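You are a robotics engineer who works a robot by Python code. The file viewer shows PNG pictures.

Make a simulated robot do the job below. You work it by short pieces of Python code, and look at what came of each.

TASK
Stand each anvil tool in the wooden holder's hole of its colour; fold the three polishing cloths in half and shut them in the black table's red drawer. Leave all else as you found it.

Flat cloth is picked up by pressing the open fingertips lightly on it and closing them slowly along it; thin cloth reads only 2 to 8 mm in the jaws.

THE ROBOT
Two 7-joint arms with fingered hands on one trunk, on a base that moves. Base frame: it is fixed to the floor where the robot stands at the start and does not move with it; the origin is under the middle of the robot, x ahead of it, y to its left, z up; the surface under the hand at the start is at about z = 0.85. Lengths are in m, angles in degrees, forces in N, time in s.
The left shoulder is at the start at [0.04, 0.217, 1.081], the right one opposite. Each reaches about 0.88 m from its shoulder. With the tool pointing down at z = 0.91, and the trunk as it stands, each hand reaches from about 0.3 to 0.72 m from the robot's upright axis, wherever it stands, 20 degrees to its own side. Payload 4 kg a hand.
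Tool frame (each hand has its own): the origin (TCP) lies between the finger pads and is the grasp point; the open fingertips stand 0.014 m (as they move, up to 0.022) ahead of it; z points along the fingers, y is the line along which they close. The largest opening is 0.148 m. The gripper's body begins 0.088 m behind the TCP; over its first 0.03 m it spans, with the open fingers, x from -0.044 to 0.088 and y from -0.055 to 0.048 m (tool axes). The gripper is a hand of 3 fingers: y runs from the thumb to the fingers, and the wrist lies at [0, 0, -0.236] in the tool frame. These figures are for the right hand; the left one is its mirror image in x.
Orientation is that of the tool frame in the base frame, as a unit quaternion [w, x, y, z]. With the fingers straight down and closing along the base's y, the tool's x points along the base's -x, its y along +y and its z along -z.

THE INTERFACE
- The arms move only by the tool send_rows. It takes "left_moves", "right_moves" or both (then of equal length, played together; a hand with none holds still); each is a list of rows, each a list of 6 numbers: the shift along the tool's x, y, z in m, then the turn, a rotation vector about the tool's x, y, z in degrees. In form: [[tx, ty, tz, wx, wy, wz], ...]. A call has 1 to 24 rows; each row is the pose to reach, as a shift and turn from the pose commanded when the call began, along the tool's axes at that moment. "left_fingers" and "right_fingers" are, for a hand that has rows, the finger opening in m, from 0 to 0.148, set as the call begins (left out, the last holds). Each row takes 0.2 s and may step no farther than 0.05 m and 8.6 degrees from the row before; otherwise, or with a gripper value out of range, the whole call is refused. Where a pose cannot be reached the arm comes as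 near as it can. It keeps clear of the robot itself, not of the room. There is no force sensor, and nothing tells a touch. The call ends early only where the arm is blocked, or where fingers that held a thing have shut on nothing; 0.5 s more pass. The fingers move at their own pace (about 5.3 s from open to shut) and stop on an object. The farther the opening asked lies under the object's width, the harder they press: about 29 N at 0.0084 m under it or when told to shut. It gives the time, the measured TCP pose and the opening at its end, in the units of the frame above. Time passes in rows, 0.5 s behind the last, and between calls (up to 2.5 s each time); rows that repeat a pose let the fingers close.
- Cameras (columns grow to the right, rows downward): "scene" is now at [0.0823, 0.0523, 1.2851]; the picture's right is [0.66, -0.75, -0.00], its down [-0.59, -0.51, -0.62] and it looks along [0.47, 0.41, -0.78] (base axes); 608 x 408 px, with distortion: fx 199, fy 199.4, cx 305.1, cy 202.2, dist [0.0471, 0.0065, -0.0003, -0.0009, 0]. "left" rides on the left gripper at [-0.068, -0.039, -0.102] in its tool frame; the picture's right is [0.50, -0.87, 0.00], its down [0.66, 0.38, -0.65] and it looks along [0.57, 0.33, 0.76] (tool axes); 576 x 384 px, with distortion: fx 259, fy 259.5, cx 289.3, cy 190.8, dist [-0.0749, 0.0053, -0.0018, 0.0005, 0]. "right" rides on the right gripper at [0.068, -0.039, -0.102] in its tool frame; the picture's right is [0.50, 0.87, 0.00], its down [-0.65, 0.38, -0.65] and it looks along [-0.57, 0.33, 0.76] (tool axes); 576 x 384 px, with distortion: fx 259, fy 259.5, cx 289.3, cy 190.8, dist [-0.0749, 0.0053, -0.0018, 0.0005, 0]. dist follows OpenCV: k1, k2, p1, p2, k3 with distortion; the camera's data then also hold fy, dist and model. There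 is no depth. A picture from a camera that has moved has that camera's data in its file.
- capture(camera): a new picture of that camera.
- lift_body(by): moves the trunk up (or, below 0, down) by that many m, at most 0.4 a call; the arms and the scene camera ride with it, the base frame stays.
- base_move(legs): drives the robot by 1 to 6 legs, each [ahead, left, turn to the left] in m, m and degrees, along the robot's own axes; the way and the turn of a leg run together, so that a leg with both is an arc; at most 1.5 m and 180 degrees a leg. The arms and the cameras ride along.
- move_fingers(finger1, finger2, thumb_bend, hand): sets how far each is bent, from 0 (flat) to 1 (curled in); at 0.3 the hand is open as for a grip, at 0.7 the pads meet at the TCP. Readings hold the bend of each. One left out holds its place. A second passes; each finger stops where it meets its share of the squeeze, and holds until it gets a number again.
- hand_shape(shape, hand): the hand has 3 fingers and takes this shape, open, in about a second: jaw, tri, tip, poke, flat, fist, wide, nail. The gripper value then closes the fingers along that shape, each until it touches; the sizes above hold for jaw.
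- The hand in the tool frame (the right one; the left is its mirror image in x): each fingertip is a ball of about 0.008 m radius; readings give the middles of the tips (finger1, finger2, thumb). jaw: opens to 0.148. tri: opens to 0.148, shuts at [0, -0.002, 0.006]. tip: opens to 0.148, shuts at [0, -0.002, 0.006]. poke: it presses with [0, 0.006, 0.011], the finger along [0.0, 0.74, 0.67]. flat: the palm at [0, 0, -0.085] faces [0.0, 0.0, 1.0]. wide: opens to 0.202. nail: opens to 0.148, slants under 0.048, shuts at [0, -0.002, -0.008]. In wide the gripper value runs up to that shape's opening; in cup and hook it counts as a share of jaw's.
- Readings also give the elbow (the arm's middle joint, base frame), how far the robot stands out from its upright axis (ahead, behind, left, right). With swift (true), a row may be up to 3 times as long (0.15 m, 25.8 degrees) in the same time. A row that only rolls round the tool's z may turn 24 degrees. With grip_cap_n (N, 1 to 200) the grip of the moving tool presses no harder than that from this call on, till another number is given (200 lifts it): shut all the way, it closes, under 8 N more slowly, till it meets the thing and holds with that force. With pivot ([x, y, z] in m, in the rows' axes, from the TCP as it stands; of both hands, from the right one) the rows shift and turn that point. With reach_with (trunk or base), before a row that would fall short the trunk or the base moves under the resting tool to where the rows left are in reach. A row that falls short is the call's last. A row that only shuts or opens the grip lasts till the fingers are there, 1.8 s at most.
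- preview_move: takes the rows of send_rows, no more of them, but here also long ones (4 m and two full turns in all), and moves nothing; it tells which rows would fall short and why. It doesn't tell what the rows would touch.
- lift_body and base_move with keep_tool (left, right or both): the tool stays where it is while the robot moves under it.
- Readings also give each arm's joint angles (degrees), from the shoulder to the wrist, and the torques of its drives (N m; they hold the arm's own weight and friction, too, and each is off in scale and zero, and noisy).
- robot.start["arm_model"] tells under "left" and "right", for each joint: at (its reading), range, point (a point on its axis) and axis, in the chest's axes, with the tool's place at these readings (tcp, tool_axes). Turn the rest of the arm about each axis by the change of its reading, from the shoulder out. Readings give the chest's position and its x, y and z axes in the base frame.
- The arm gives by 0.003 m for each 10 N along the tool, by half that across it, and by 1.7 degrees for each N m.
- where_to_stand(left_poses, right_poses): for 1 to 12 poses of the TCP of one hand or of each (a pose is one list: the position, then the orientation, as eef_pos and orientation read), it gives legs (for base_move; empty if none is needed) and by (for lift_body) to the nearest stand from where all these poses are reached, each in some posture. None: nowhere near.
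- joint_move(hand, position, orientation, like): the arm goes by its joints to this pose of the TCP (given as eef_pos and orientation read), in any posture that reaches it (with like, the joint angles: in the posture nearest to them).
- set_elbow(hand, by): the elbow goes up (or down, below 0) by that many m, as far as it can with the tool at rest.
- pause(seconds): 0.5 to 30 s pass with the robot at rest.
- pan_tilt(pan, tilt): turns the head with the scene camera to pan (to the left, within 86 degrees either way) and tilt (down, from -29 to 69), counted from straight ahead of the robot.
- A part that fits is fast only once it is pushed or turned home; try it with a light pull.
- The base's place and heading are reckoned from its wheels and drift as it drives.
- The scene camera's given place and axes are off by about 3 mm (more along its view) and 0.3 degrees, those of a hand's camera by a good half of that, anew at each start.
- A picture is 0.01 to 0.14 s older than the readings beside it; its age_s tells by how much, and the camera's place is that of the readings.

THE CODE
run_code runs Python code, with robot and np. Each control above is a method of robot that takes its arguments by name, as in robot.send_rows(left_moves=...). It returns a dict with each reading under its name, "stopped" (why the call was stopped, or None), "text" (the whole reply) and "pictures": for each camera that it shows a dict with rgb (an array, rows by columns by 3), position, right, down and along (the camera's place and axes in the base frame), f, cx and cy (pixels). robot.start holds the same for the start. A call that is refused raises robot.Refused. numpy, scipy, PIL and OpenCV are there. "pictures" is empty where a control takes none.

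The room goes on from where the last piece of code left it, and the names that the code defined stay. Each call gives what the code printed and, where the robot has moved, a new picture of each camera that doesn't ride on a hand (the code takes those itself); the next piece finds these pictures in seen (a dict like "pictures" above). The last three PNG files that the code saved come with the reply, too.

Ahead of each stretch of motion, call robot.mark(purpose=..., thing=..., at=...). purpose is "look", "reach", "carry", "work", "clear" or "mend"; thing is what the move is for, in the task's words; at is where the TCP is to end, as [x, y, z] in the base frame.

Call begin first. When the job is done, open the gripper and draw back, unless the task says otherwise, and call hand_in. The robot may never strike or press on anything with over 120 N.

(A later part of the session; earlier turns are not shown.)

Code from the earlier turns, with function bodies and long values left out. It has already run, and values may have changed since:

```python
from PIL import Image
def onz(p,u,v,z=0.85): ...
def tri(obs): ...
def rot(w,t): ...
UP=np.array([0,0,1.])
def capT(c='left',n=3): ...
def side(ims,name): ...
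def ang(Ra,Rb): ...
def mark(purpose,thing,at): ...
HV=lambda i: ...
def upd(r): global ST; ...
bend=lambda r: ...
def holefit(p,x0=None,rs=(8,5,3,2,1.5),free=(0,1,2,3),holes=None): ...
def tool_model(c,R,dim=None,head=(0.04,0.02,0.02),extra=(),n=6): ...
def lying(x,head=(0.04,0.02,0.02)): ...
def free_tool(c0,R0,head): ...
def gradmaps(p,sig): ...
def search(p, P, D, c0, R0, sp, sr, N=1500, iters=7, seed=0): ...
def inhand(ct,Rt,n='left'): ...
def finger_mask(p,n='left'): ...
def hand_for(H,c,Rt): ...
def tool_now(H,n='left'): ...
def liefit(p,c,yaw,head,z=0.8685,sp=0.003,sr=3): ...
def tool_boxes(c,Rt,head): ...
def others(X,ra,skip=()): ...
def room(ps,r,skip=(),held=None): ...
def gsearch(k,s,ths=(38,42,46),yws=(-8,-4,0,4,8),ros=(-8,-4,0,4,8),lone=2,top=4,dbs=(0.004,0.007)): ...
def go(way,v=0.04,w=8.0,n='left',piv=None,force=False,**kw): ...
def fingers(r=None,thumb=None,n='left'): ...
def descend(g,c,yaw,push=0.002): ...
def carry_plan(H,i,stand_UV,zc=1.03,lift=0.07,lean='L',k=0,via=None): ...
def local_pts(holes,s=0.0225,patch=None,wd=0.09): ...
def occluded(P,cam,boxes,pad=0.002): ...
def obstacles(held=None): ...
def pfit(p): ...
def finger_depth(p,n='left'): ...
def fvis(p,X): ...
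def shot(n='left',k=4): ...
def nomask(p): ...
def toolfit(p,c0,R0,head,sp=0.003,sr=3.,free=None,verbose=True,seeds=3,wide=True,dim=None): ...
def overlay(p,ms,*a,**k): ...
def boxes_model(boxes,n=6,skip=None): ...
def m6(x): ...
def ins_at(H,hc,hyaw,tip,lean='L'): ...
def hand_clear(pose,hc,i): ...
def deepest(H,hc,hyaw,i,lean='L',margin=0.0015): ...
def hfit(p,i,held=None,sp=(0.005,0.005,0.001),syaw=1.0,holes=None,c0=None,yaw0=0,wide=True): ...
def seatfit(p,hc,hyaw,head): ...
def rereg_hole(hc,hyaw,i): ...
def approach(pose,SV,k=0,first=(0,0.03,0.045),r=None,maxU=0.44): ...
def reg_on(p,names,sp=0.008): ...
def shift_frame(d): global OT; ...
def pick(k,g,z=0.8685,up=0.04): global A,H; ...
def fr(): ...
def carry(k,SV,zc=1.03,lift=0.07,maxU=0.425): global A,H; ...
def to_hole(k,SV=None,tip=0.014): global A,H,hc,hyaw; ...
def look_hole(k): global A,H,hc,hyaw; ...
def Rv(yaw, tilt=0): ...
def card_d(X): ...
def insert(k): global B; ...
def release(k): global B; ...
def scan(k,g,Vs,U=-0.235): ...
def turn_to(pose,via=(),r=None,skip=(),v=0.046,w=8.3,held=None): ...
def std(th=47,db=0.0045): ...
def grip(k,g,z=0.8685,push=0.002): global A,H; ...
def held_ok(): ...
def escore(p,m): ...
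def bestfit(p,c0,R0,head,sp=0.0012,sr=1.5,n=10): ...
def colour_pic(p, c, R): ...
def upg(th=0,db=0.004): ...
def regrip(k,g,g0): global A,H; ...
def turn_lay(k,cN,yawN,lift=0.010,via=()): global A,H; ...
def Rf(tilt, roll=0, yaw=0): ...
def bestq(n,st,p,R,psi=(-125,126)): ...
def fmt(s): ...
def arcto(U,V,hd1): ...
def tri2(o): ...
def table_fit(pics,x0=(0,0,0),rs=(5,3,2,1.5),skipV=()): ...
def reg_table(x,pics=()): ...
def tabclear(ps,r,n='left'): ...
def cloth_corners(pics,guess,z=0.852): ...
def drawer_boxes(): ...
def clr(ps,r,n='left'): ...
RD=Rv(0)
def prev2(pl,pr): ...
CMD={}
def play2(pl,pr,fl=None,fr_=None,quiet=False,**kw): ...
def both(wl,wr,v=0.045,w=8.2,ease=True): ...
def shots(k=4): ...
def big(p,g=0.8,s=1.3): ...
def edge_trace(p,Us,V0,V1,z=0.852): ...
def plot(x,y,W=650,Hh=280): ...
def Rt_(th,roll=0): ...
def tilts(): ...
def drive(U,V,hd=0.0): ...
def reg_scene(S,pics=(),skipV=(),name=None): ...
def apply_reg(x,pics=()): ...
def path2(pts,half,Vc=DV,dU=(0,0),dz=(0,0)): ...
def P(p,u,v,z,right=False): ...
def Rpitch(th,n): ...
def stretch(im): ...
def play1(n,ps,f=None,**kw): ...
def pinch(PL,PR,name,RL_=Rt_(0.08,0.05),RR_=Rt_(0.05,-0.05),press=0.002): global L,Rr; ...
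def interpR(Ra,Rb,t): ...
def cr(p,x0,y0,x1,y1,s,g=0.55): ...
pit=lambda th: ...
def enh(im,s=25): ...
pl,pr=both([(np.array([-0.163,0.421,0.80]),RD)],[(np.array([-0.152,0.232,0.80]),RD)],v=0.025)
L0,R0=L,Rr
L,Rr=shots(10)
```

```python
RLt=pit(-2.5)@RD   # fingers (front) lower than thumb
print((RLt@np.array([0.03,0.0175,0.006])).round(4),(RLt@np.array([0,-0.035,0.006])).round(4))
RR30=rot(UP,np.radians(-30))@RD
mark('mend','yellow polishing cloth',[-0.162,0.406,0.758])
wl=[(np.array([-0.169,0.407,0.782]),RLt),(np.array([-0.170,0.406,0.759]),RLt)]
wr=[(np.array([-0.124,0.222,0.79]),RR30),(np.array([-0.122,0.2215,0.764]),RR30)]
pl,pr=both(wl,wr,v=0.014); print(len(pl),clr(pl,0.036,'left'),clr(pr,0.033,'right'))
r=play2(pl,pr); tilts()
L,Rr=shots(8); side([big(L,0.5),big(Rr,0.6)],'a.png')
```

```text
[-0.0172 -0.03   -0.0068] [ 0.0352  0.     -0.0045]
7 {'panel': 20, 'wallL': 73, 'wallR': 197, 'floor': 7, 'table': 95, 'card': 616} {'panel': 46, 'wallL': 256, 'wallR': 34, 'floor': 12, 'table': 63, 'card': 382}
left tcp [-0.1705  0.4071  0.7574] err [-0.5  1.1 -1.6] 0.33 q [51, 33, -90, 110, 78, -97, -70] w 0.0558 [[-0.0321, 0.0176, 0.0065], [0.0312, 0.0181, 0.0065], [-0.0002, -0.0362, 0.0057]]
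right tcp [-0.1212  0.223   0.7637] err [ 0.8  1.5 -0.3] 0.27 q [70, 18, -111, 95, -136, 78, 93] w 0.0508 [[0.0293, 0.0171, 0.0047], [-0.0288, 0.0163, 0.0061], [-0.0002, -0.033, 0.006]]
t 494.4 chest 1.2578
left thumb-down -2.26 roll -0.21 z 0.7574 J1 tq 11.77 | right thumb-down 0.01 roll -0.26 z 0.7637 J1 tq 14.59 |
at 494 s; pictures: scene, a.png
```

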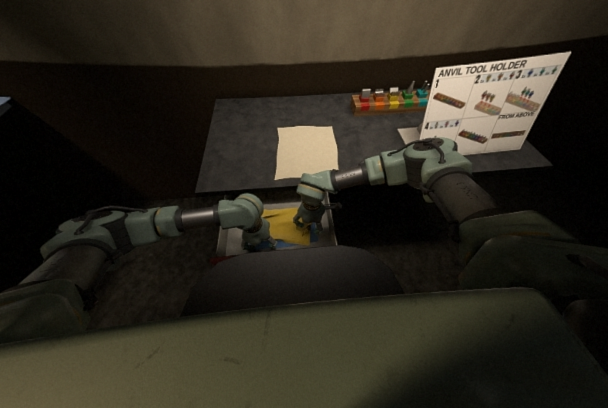

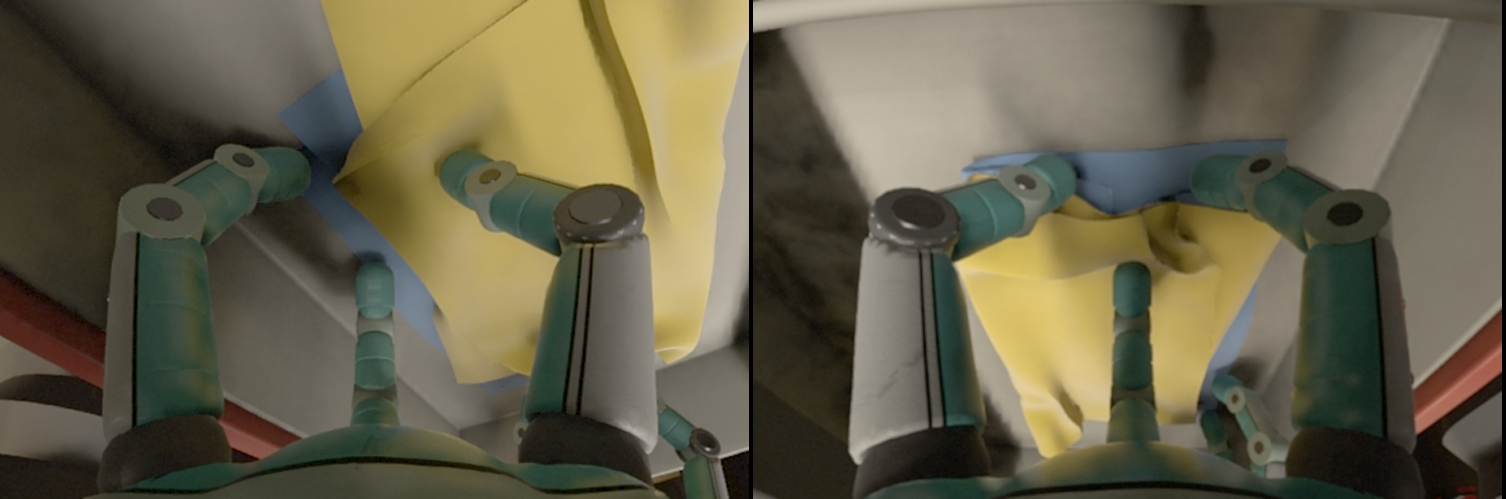

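```python
Image.fromarray(enh(cr(Rr,200,110,400,240,6,0.7))).save('a.png'); Image.fromarray(enh(cr(L,200,80,400,260,5,0.5))).save('b.png')
for z in (0.745,0.755,0.765): print(z,onz(Rr,302,168.5,z).round(4),onz(Rr,325,155,z).round(4),onz(L,255,140,z).round(4))
```

```text
0.745 [-0.1294  0.2326  0.745 ] [-0.1419  0.2234  0.745 ] [-0.179   0.4254  0.745 ]
0.755 [-0.1288  0.2254  0.755 ] [-0.1402  0.2169  0.755 ] [-0.1753  0.4296  0.755 ]
0.765 [-0.1281  0.2182  0.765 ] [-0.1386  0.2105  0.765 ] [-0.1716  0.4338  0.765 ]
at 494 s; pictures: a.png, b.png
```

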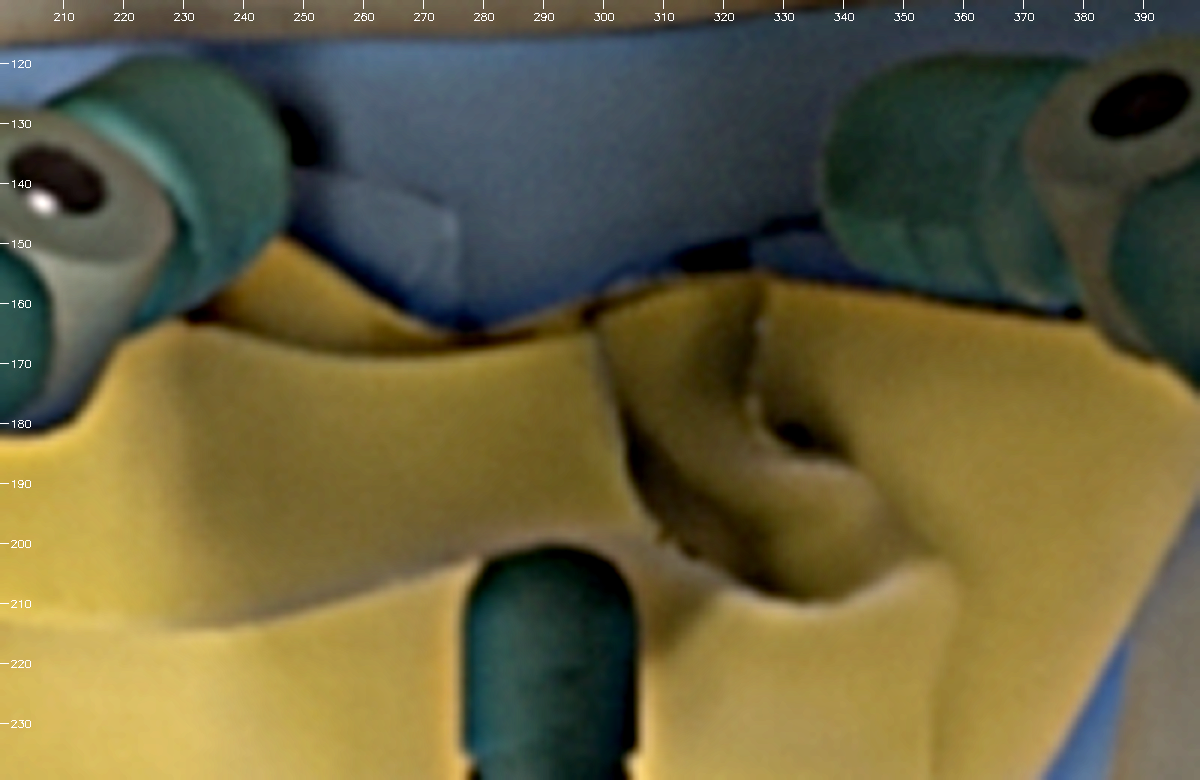

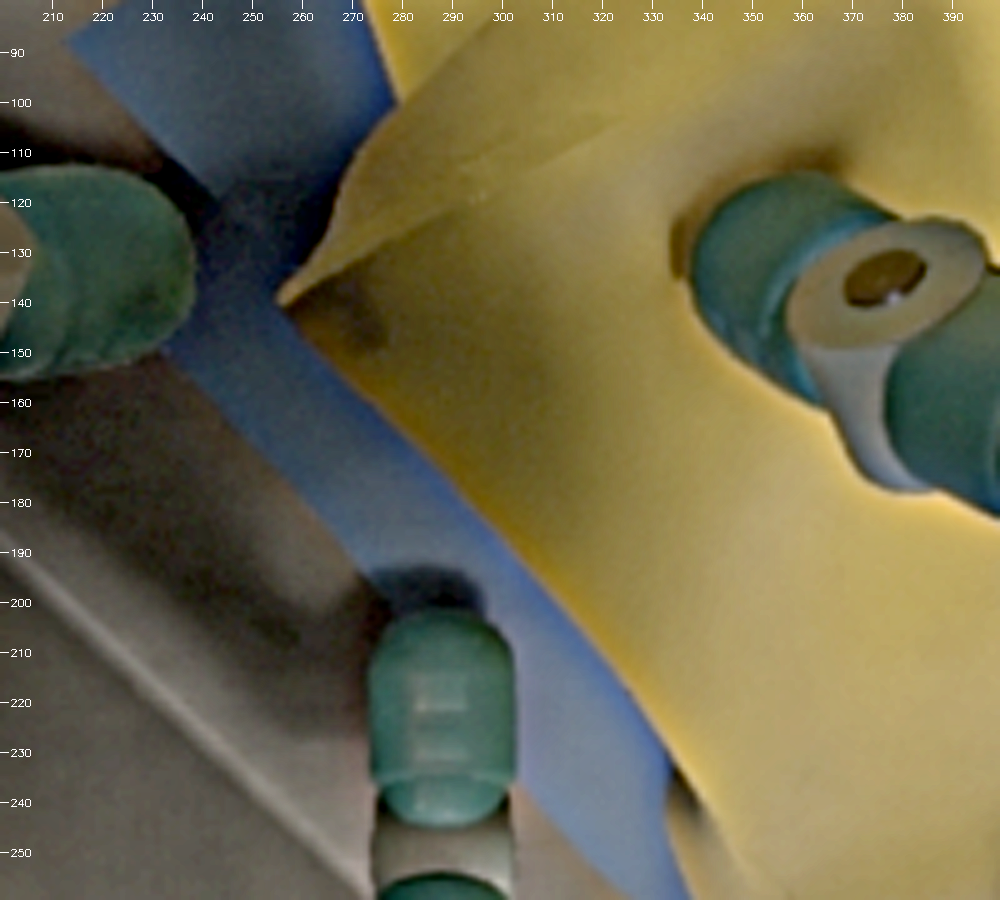

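```python
ql,q=CMD['left'][0],CMD['right'][0]
ts=np.clip(np.arange(1,9)/6,0,1)
r=play2([(ql+[0.007*t,0,0.0003*t],RLt) for t in ts],[(q+[-0.001*t,0.006*t,0],RR30) for t in ts],fl=0.014,fr_=0.014); tilts()
L,Rr=shots(8); side([enh(cr(L,200,70,400,260,4,0.5)),enh(cr(Rr,200,70,400,260,4,0.7))],'a.png')
```

```text
left tcp [-0.1633  0.407   0.7574] err [-0.3  1.  -1.9] 0.33 q [51, 32, -90, 108, 79, -97, -71] w 0.013 [[-0.0028, 0.0049, 0.0012], [0.0081, 0.0017, 0.0021], [-0.0004, -0.0099, 0.0042]]
right tcp [-0.1219  0.2293  0.7635] err [ 1.1  1.8 -0.5] 0.18 q [70, 18, -111, 94, -136, 78, 93] w 0.0104 [[0.0086, 0.0029, 0.0025], [-0.0086, 0.0055, 0.0047], [-0.0006, -0.0105, 0.0046]]
t 496.6 chest 1.2578
left thumb-down -2.26 roll -0.21 z 0.7574 J1 tq 12.0 | right thumb-down 0.06 roll -0.15 z 0.7635 J1 tq 15.38 |
at 497 s; pictures: scene, a.png
```

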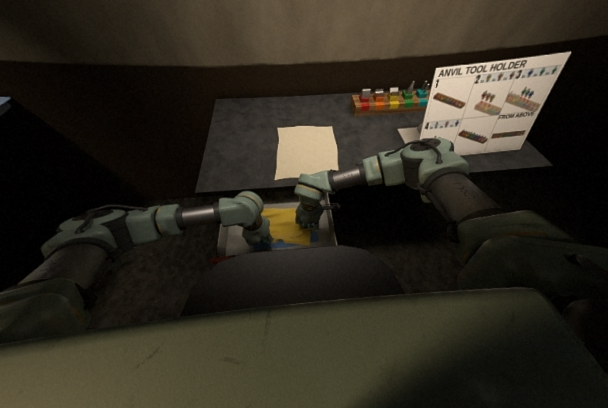

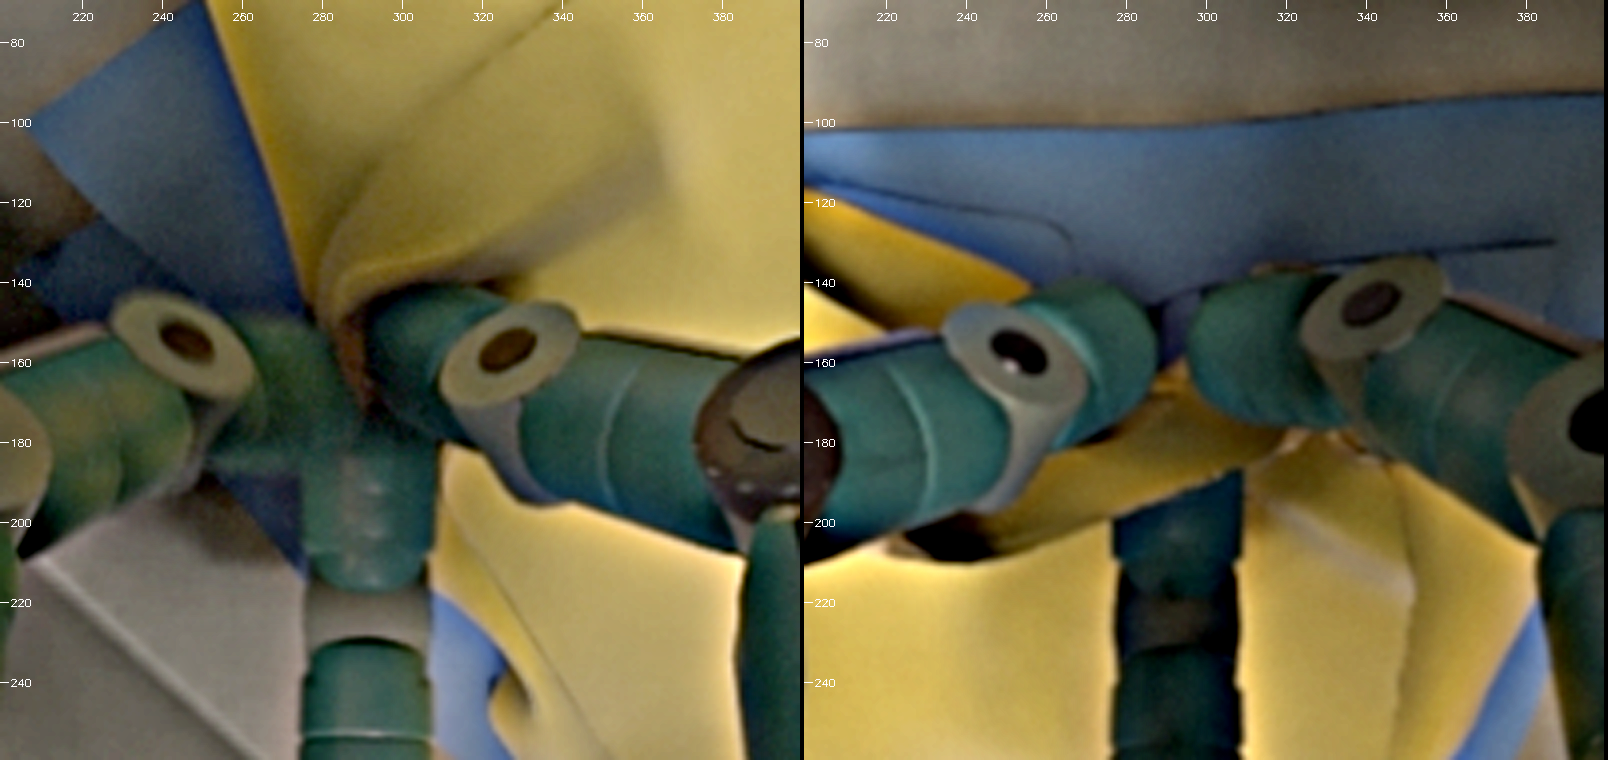

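```python
fingers(r=[0.005,0.005],thumb=0.005,n='left'); fingers(r=[0.005,0.005],thumb=0.005,n='right')
ql,q=CMD['left'][0],CMD['right'][0]
zs=[0.003,0.008,0.015,0.023,0.03]
r=play2([(ql+[0.3*z,0.3*z,z],RLt) for z in zs],[(q+[0,0,z],RR30) for z in zs])
L,Rr=shots(8); side([big(L,0.5),big(Rr,0.6)],'a.png')
```

```text
fingers 0.0014 [[-0.0071, 0.005, 0.0057], [0.0073, 0.0048, 0.006], [0.0003, -0.0093, 0.0062]]
fingers 0.0 [[0.0091, 0.0039, 0.006], [-0.0093, 0.0062, 0.0068], [-0.0002, -0.009, 0.006]]
left tcp [-0.1543  0.4166  0.7871] err [-0.3  1.6 -2.2] 0.33 q [55, 34, -89, 112, 84, -99, -70] w 0.0014 [[-0.0071, 0.005, 0.0057], [0.006, 0.004, 0.0054], [0.0003, -0.0093, 0.0062]]
right tcp [-0.1221  0.2295  0.793 ] err [ 0.9  2.  -1. ] 0.13 q [73, 18, -110, 98, -135, 81, 94] w 0.0 [[0.0082, 0.0038, 0.0067], [-0.0093, 0.0062, 0.0068], [-0.0001, -0.0082, 0.006]]
t 500.7 chest 1.2578
at 501 s; pictures: scene, a.png
```

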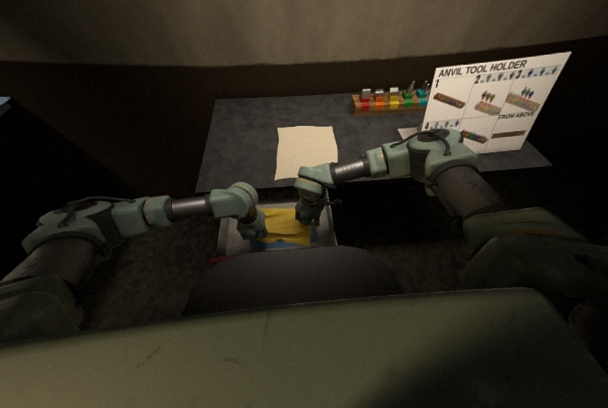

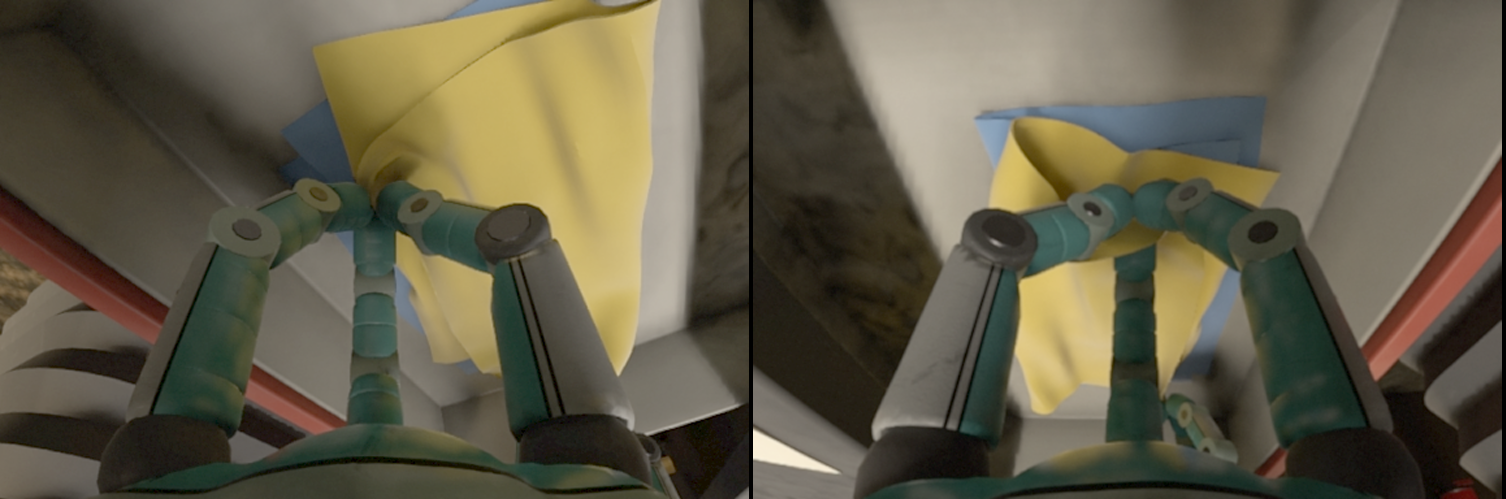

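```python
S=capT('scene',10)
side([enh(cr(L,290,200,420,310,5,0.5)),enh(cr(Rr,240,90,420,260,4,0.7))],'a.png'); Image.fromarray(cr(S,235,195,335,260,12,0.5)).save('b.png')
```

```text
at 501 s; pictures: a.png, b.png
```

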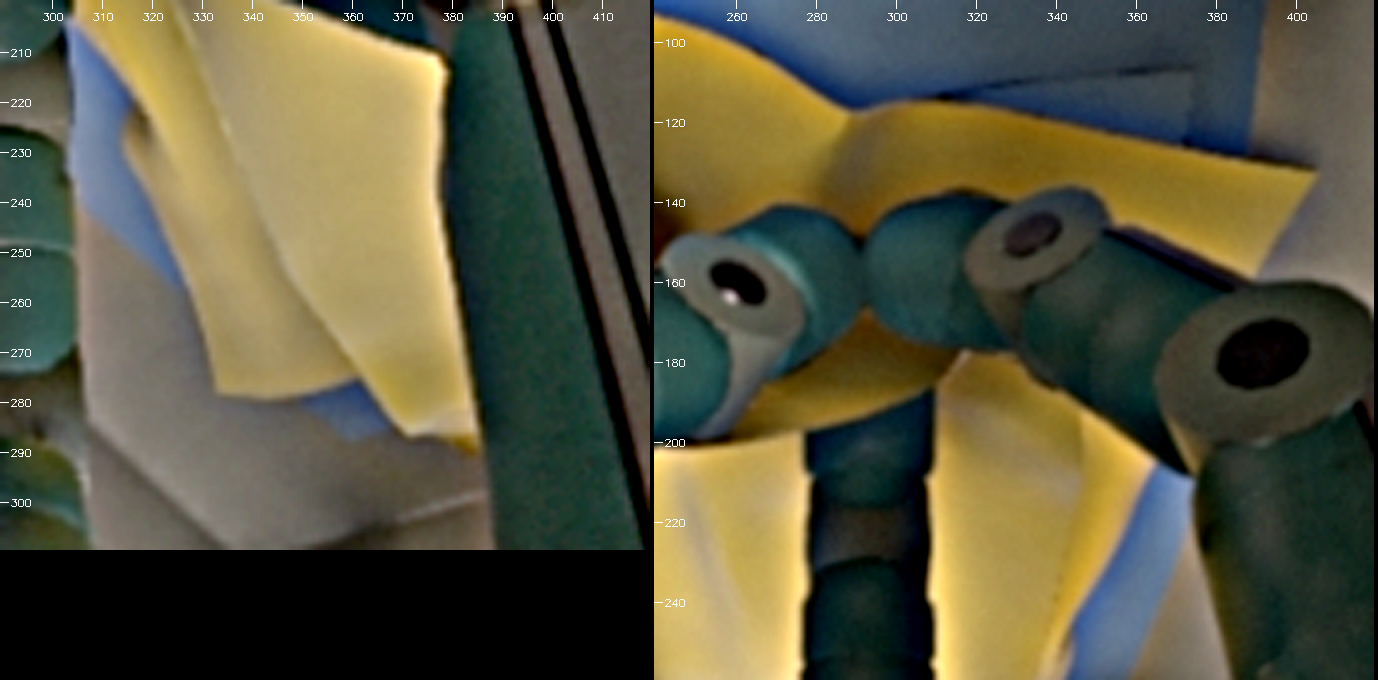

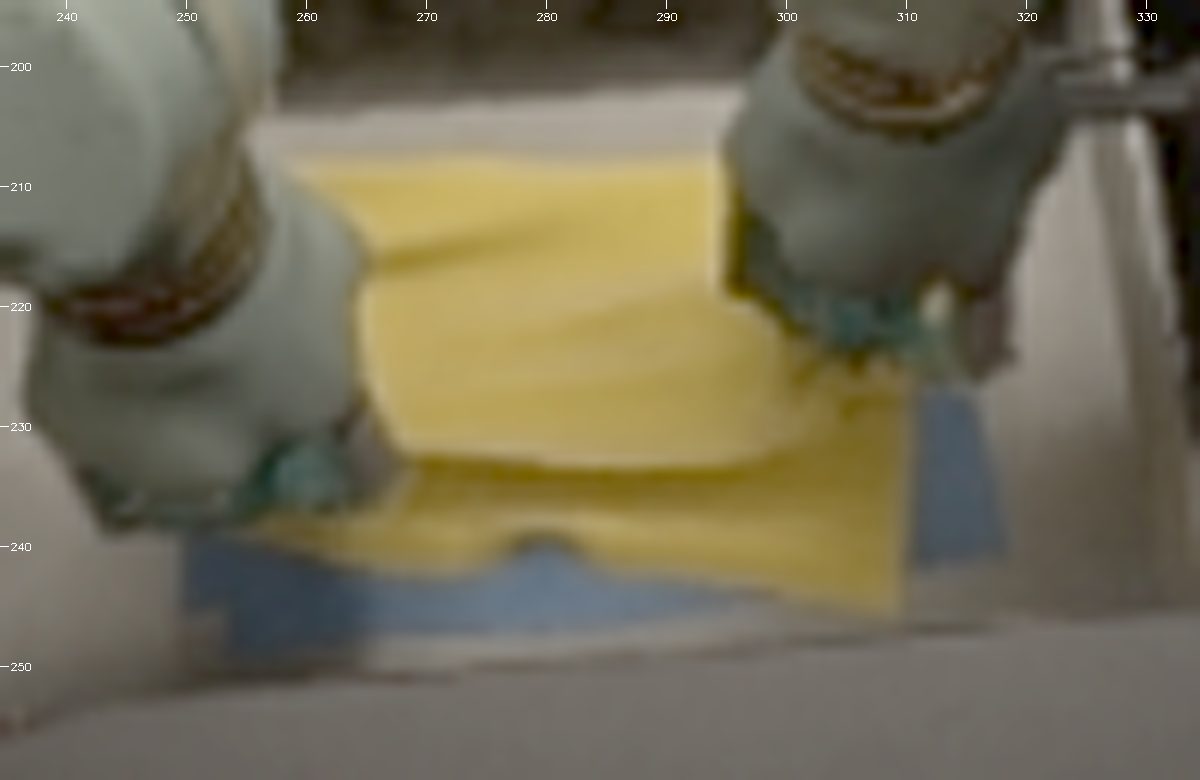

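```python
wl=[(np.array([-0.142,0.436,0.815]),RD)]; wr=[(np.array([-0.135,0.229,0.815]),RR30),(np.array([-0.155,0.23,0.822]),RR30)]
pl,pr=both(wl,wr,v=0.011); print(len(pl),clr(pl,0.008,'left'),clr(pr,0.008,'right'))
r=play2(pl,pr)
L,Rr=shots(8); side([big(L,0.5),big(Rr,0.6)],'a.png'); S=capT('scene',10); Image.fromarray(cr(S,235,195,335,260,12,0.5)).save('b.png')
```

```text
6 {'panel': 48, 'wallL': 78, 'wallR': 225, 'floor': 40, 'table': 91, 'card': 626} {'panel': 48, 'wallL': 269, 'wallR': 57, 'floor': 46, 'table': 79, 'card': 392}
left tcp [-0.1417  0.4373  0.8135] err [ 0.3  1.3 -1.5] 0.19 q [59, 37, -88, 111, 91, -100, -74] w 0.0 [[-0.0071, 0.005, 0.0057], [0.007, 0.0038, 0.0043], [0.0004, -0.0081, 0.0046]]
right tcp [-0.1536  0.2321  0.8212] err [ 1.4  2.1 -0.8] 0.26 q [75, 20, -110, 108, -137, 85, 100] w 0.0 [[0.0082, 0.0038, 0.0067], [-0.0093, 0.0062, 0.0068], [-0.0001, -0.0082, 0.006]]
t 502.4 chest 1.2578
at 502 s; pictures: scene, a.png, b.png
```

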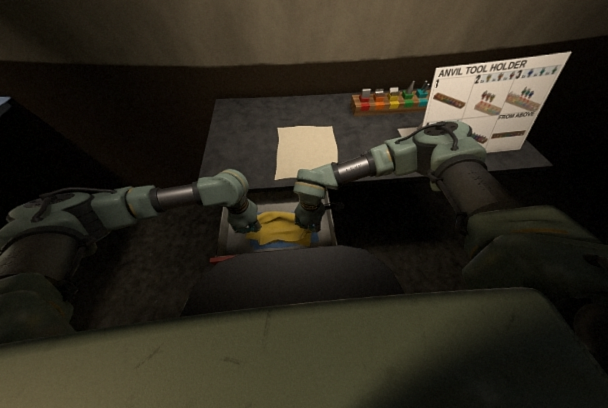

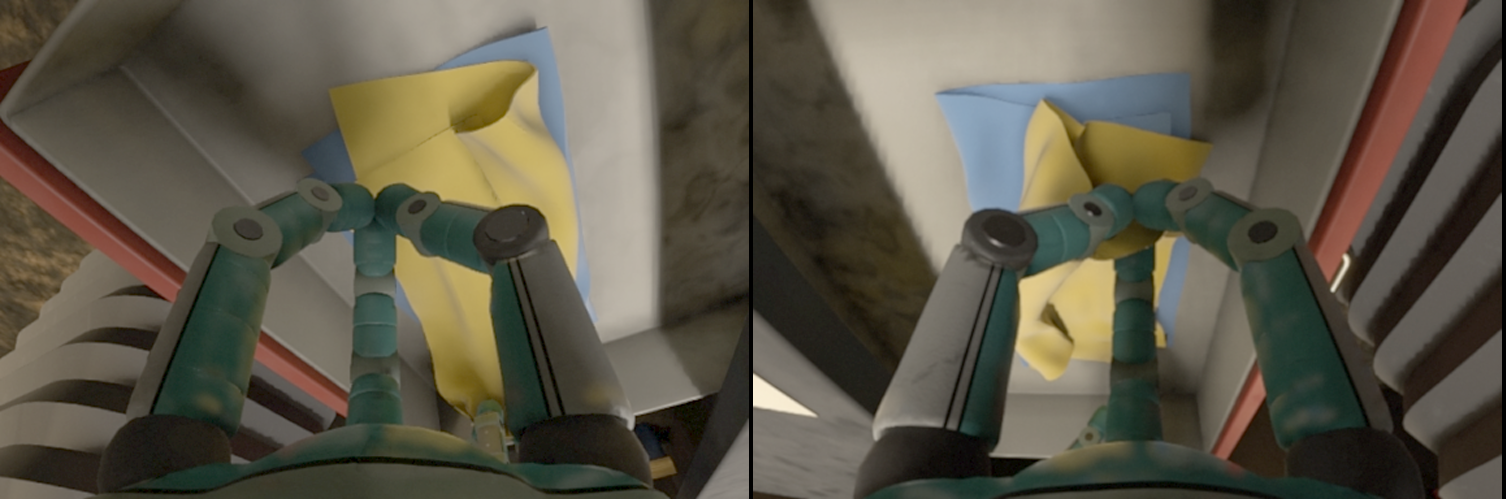

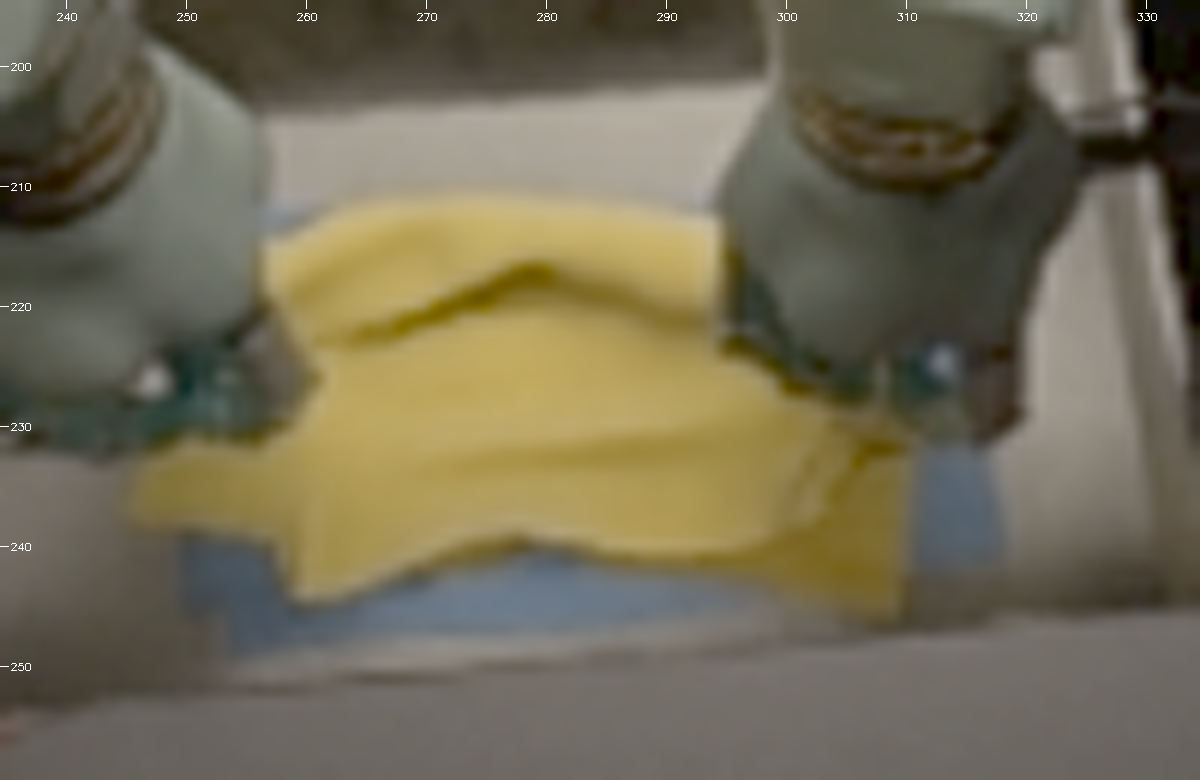

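```python
print(onz(S,260,244.5,0.745),onz(S,260,244.5,0.76))
mark('mend','yellow polishing cloth',[-0.17,0.405,0.758])
ql=CMD['left'][0]; tgt=np.array([-0.168,0.412,0.795])
ps=[(ql+(tgt-ql)*(lambda t:t*t*(3-2*t))(i/8),interpR(RD,RLt,i/8)) for i in range(1,9)]
print(clr(ps,0.036,'left'))
r=play1('left',ps,f=0.056)
L,Rr=shots(10); side([big(L,0.5),big(Rr,0.6)],'a.png'); S=capT('scene',10); Image.fromarray(cr(S,235,195,335,260,12,0.5)).save('b.png')
```

```text
[-0.18015572  0.42113014  0.745     ] [-0.18586158  0.418116    0.76      ]
{'panel': 27, 'wallL': 62, 'wallR': 205, 'floor': 43, 'table': 74, 'card': 620}
left tcp [-0.1679  0.4137  0.7935] err [ 0.1  1.7 -1.5] 0.24 w 0.0554 [[-0.0306, 0.0178, 0.006], [0.0303, 0.0181, 0.0061], [-0.0002, -0.0355, 0.0065]] tq [11.9, 2.3, 5.54, 1.33]
at 504 s; pictures: scene, a.png, b.png
```

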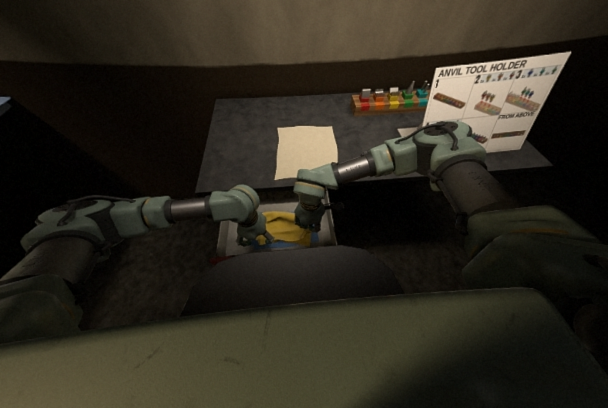

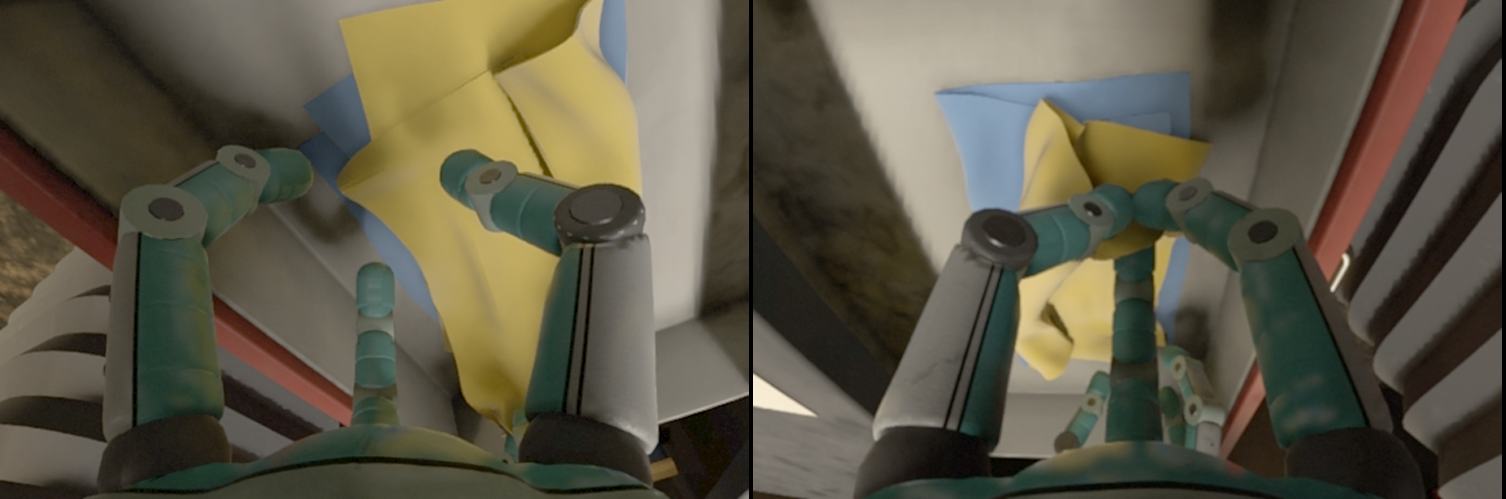

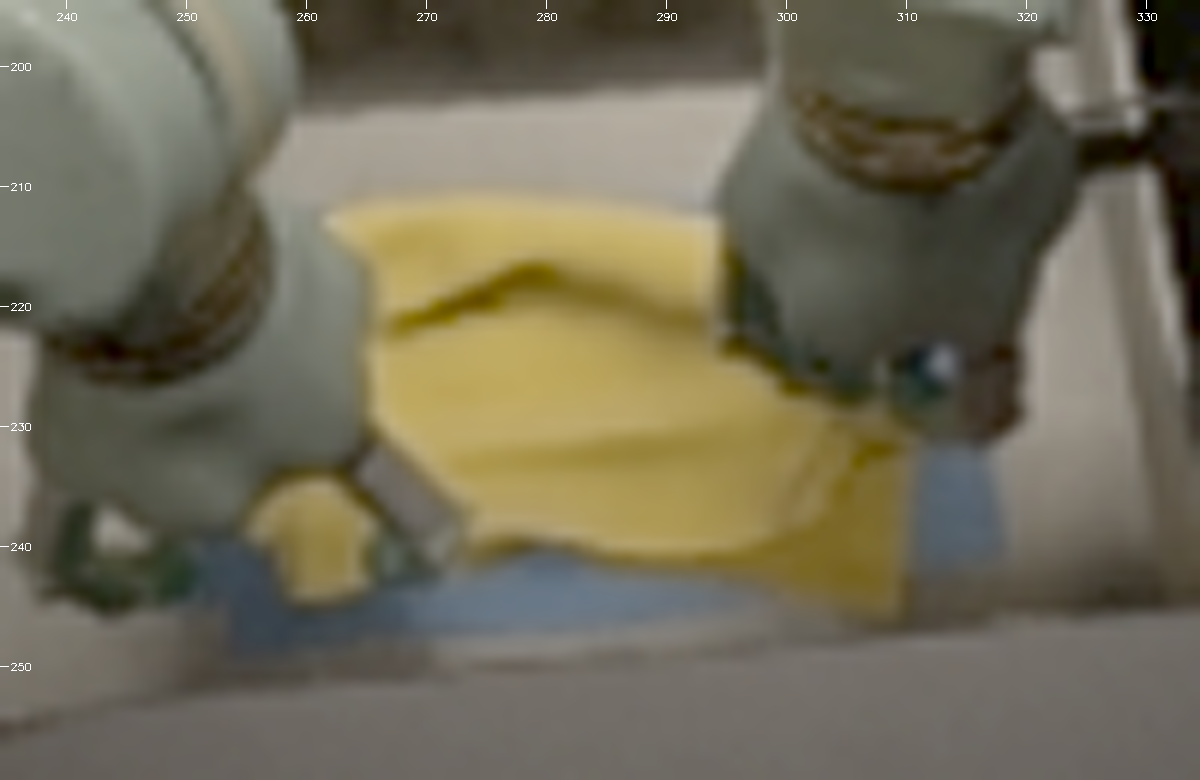

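```python
Image.fromarray(enh(cr(L,225,50,425,290,4,0.5))).save('a.png')
print(tri([(L,261,143),(S,259.5,244.5)])); print(tri([(L,261,143),(Rr,317,267)])); print(tri([(L,262,15),(S,245.5,237.5)]))
for z in(0.742,0.755,0.77): print(z,onz(L,261,143,z).round(4),onz(L,262,15,z).round(4),onz(L,233,81,z).round(4))
```

```text
(array([-0.18394803,  0.41948285,  0.75741471]), [0.0011, 0.0011])
(array([-0.18590451,  0.41716726,  0.75438346]), [0.0015, 0.0015])
(array([-0.14725916,  0.47473408,  0.74537857]), [0.0012, 0.0012])
0.742 [-0.1887  0.4118  0.742 ] [-0.1469  0.4736  0.742 ] [-0.1798  0.4544  0.742 ]
0.755 [-0.1841  0.4175  0.755 ] [-0.1458  0.4741  0.755 ] [-0.1759  0.4566  0.755 ]
0.77 [-0.1788  0.4241  0.77  ] [-0.1445  0.4748  0.77  ] [-0.1715  0.4591  0.77  ]
at 504 s; pictures: a.png
```

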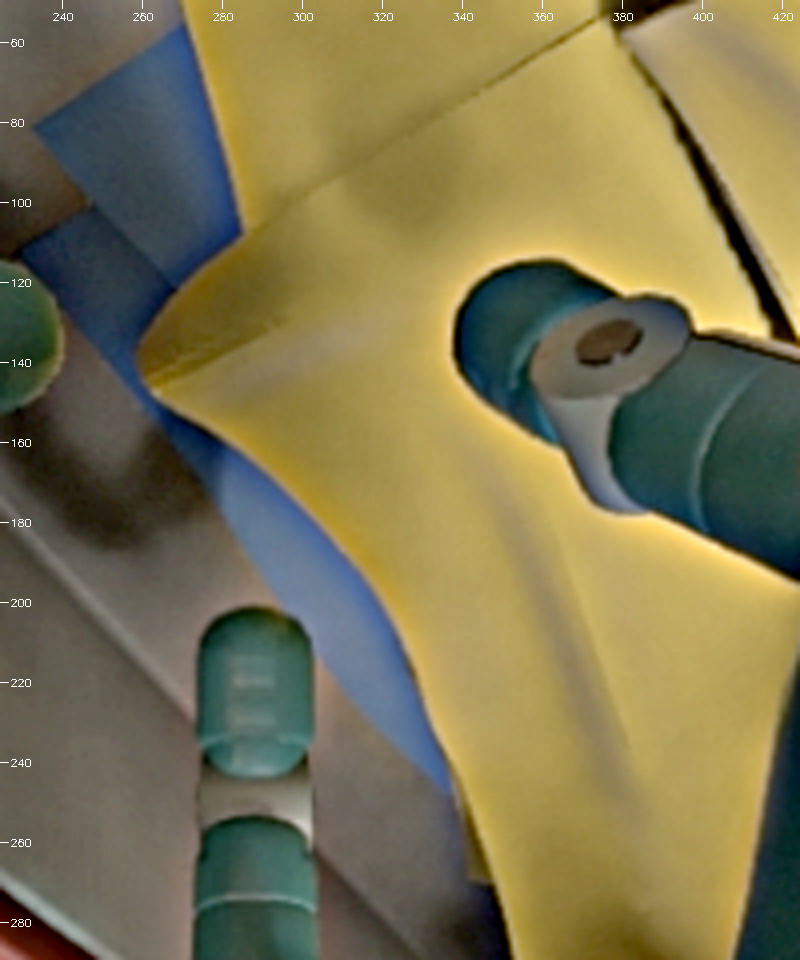

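```python
ps=[(np.array(p),RLt) for p in ([-0.171,0.405,0.785],[-0.173,0.399,0.774],[-0.173,0.397,0.764],[-0.173,0.397,0.7592])]
print(clr(ps,0.036,'left'))
r=play1('left',ps)
if not r['stopped']:
    ql=CMD['left'][0]; ts=np.clip(np.arange(1,9)/6,0,1)
    r=play1('left',[(ql+[0.009*t,0,0.0003*t],RLt) for t in ts],f=0.016)
L,Rr=shots(8); side([enh(cr(L,200,70,400,260,4,0.5)),enh(cr(Rr,200,130,400,320,4,0.7))],'a.png')
```

```text
{'panel': 17, 'wallL': 82, 'wallR': 188, 'floor': 7, 'table': 103, 'card': 610}
left tcp [-0.1732  0.3982  0.7579] err [-0.2  1.2 -1.3] 0.24 w 0.0554 [[-0.0306, 0.0178, 0.006], [0.0303, 0.0181, 0.0061], [-0.0002, -0.0355, 0.0065]] tq [11.86, 2.12, 5.74, 1.58]
left tcp [-0.1645  0.3983  0.7583] err [-0.5  1.3 -1.2] 0.24 w 0.0162 [[-0.0079, 0.0021, 0.0031], [0.0076, 0.0029, 0.0029], [-0.0001, -0.0109, 0.0035]] tq [12.33, 2.47, 5.08, 1.73]
at 508 s; pictures: scene, a.png
```

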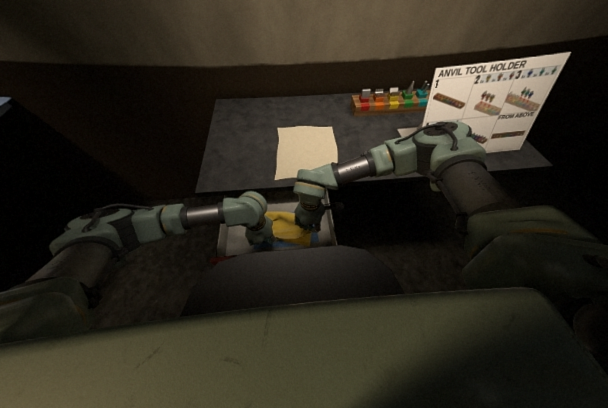

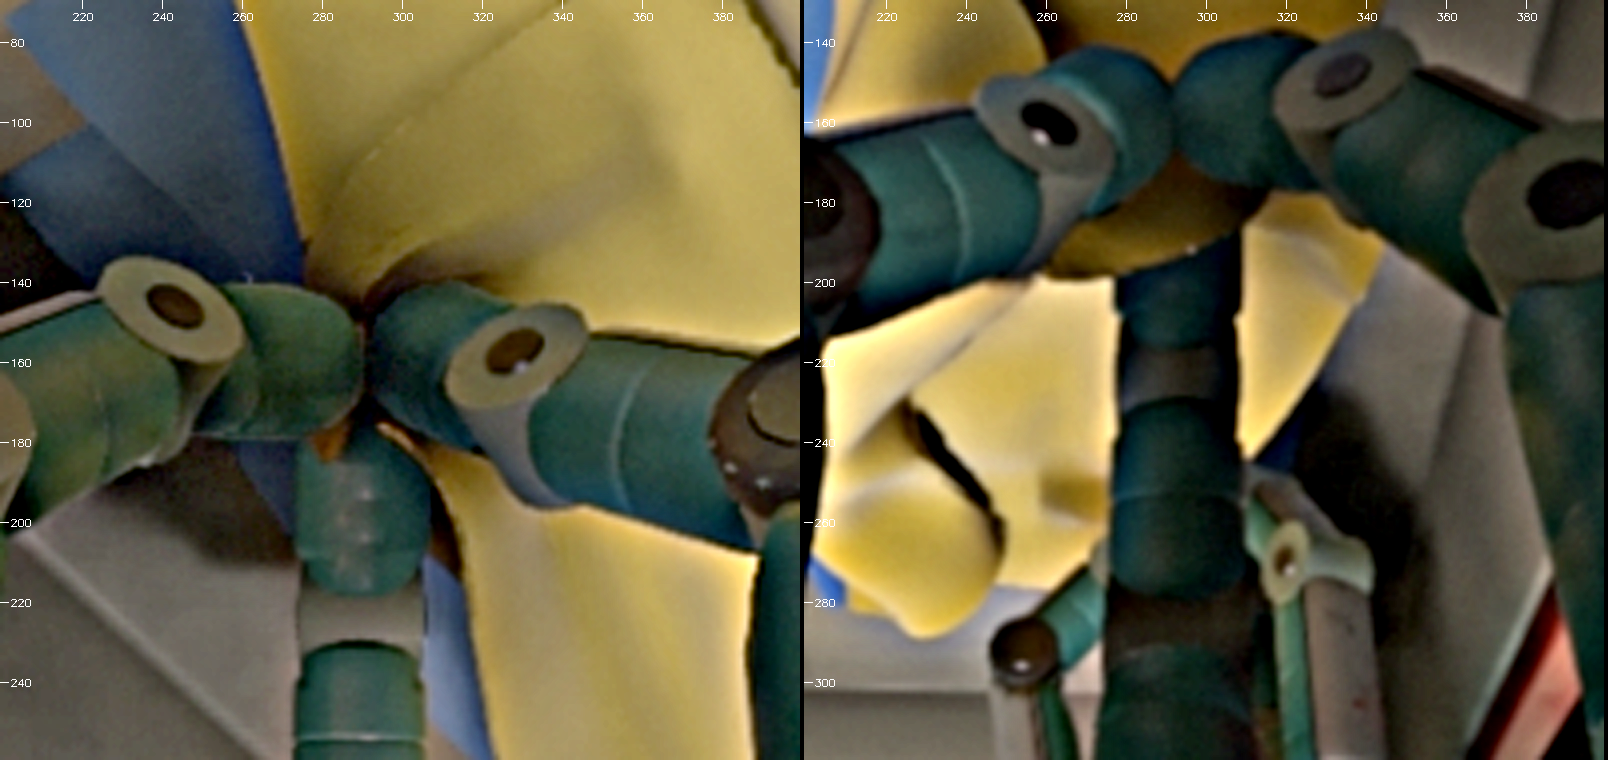

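```python
fingers(r=[0.004,0.004],thumb=0.004,n='left')
mark('mend','yellow polishing cloth',[-0.175,0.42,1.07])
wl=[(np.array([-0.163,0.399,0.79]),RLt),(np.array([-0.16,0.406,0.885]),RD),(np.array([-0.168,0.416,0.98]),RD),(np.array([-0.178,0.42,1.075]),RD)]
wr=[(np.array([-0.155,0.23,0.822]),RR30),(np.array([-0.158,0.232,0.84]),RR30),(np.array([-0.168,0.236,0.92]),RR30),(np.array([-0.178,0.238,1.015]),RR30)]
# synchronous interpolation by segments
def sync(wl,wr,v=0.03):
    pl=[];pr=[];a=CMD['left'];b=CMD['right']
    for c,d in zip(wl,wr):
        n=int(max(1,np.ceil(max(np.linalg.norm(c[0]-a[0]),np.linalg.norm(d[0]-b[0]))/v),np.ceil(max(ang(a[1],c[1]),ang(b[1],d[1]))/8)))
        for i in range(1,n+1):
            t=i/n; pl.append((a[0]*(1-t)+c[0]*t,interpR(a[1],c[1],t))); pr.append((b[0]*(1-t)+d[0]*t,interpR(b[1],d[1],t)))
        a,b=c,d
    return pl,pr
pl,pr=sync(wl,wr,0.022)
print(len(pl),[round(float(np.linalg.norm(a[0]-b[0])),3) for a,b in zip(pl,pr)]); ok=prev2(pl,pr); print(ok)
```

```text
fingers 0.0014 [[-0.0078, 0.005, 0.0051], [0.0091, 0.0048, 0.0056], [0.0001, -0.0091, 0.0068]]
17 [0.175, 0.172, 0.171, 0.171, 0.173, 0.176, 0.18, 0.182, 0.184, 0.186, 0.188, 0.19, 0.19, 0.19, 0.191, 0.191, 0.192]
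every row is in reach
at 509 s; pictures: scene
```

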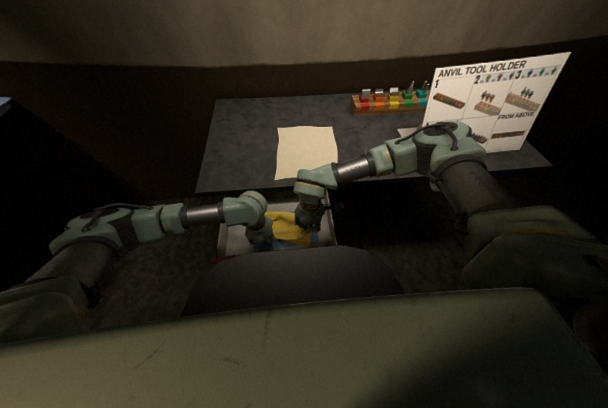

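```python
wl=[(np.array([-0.163,0.399,0.79]),RLt),(np.array([-0.16,0.404,0.885]),RD),(np.array([-0.168,0.411,0.98]),RD),(np.array([-0.178,0.416,1.075]),RD)]
wr=[(np.array([-0.155,0.23,0.822]),RR30),(np.array([-0.158,0.232,0.84]),RR30),(np.array([-0.168,0.236,0.92]),RR30),(np.array([-0.178,0.24,1.015]),RR30)]
pl,pr=sync(wl,wr,0.022)
r=play2(pl,pr)
L,Rr=shots(8); side([big(L,0.5),big(Rr,0.6)],'a.png'); S=capT('scene',10); Image.fromarray(cr(S,200,160,360,275,8,0.5)).save('b.png')
```

```text
left tcp [-0.1775  0.4174  1.0731] err [ 0.5  1.4 -1.9] 0.09 q [97, 37, -88, 130, 135, -112, -51] w 0.0007 [[-0.0078, 0.005, 0.0051], [0.0085, 0.0056, 0.0056], [0.0001, -0.0091, 0.0068]]
right tcp [-0.1779  0.2427  1.0146] err [ 0.1  2.7 -0.4] 0.13 q [95, 20, -97, 123, -120, 100, 102] w 0.0 [[0.0082, 0.0038, 0.0067], [-0.01, 0.0063, 0.0071], [-0.0001, -0.0082, 0.006]]
t 512.7 chest 1.2578
at 514 s; pictures: scene, a.png, b.png
```

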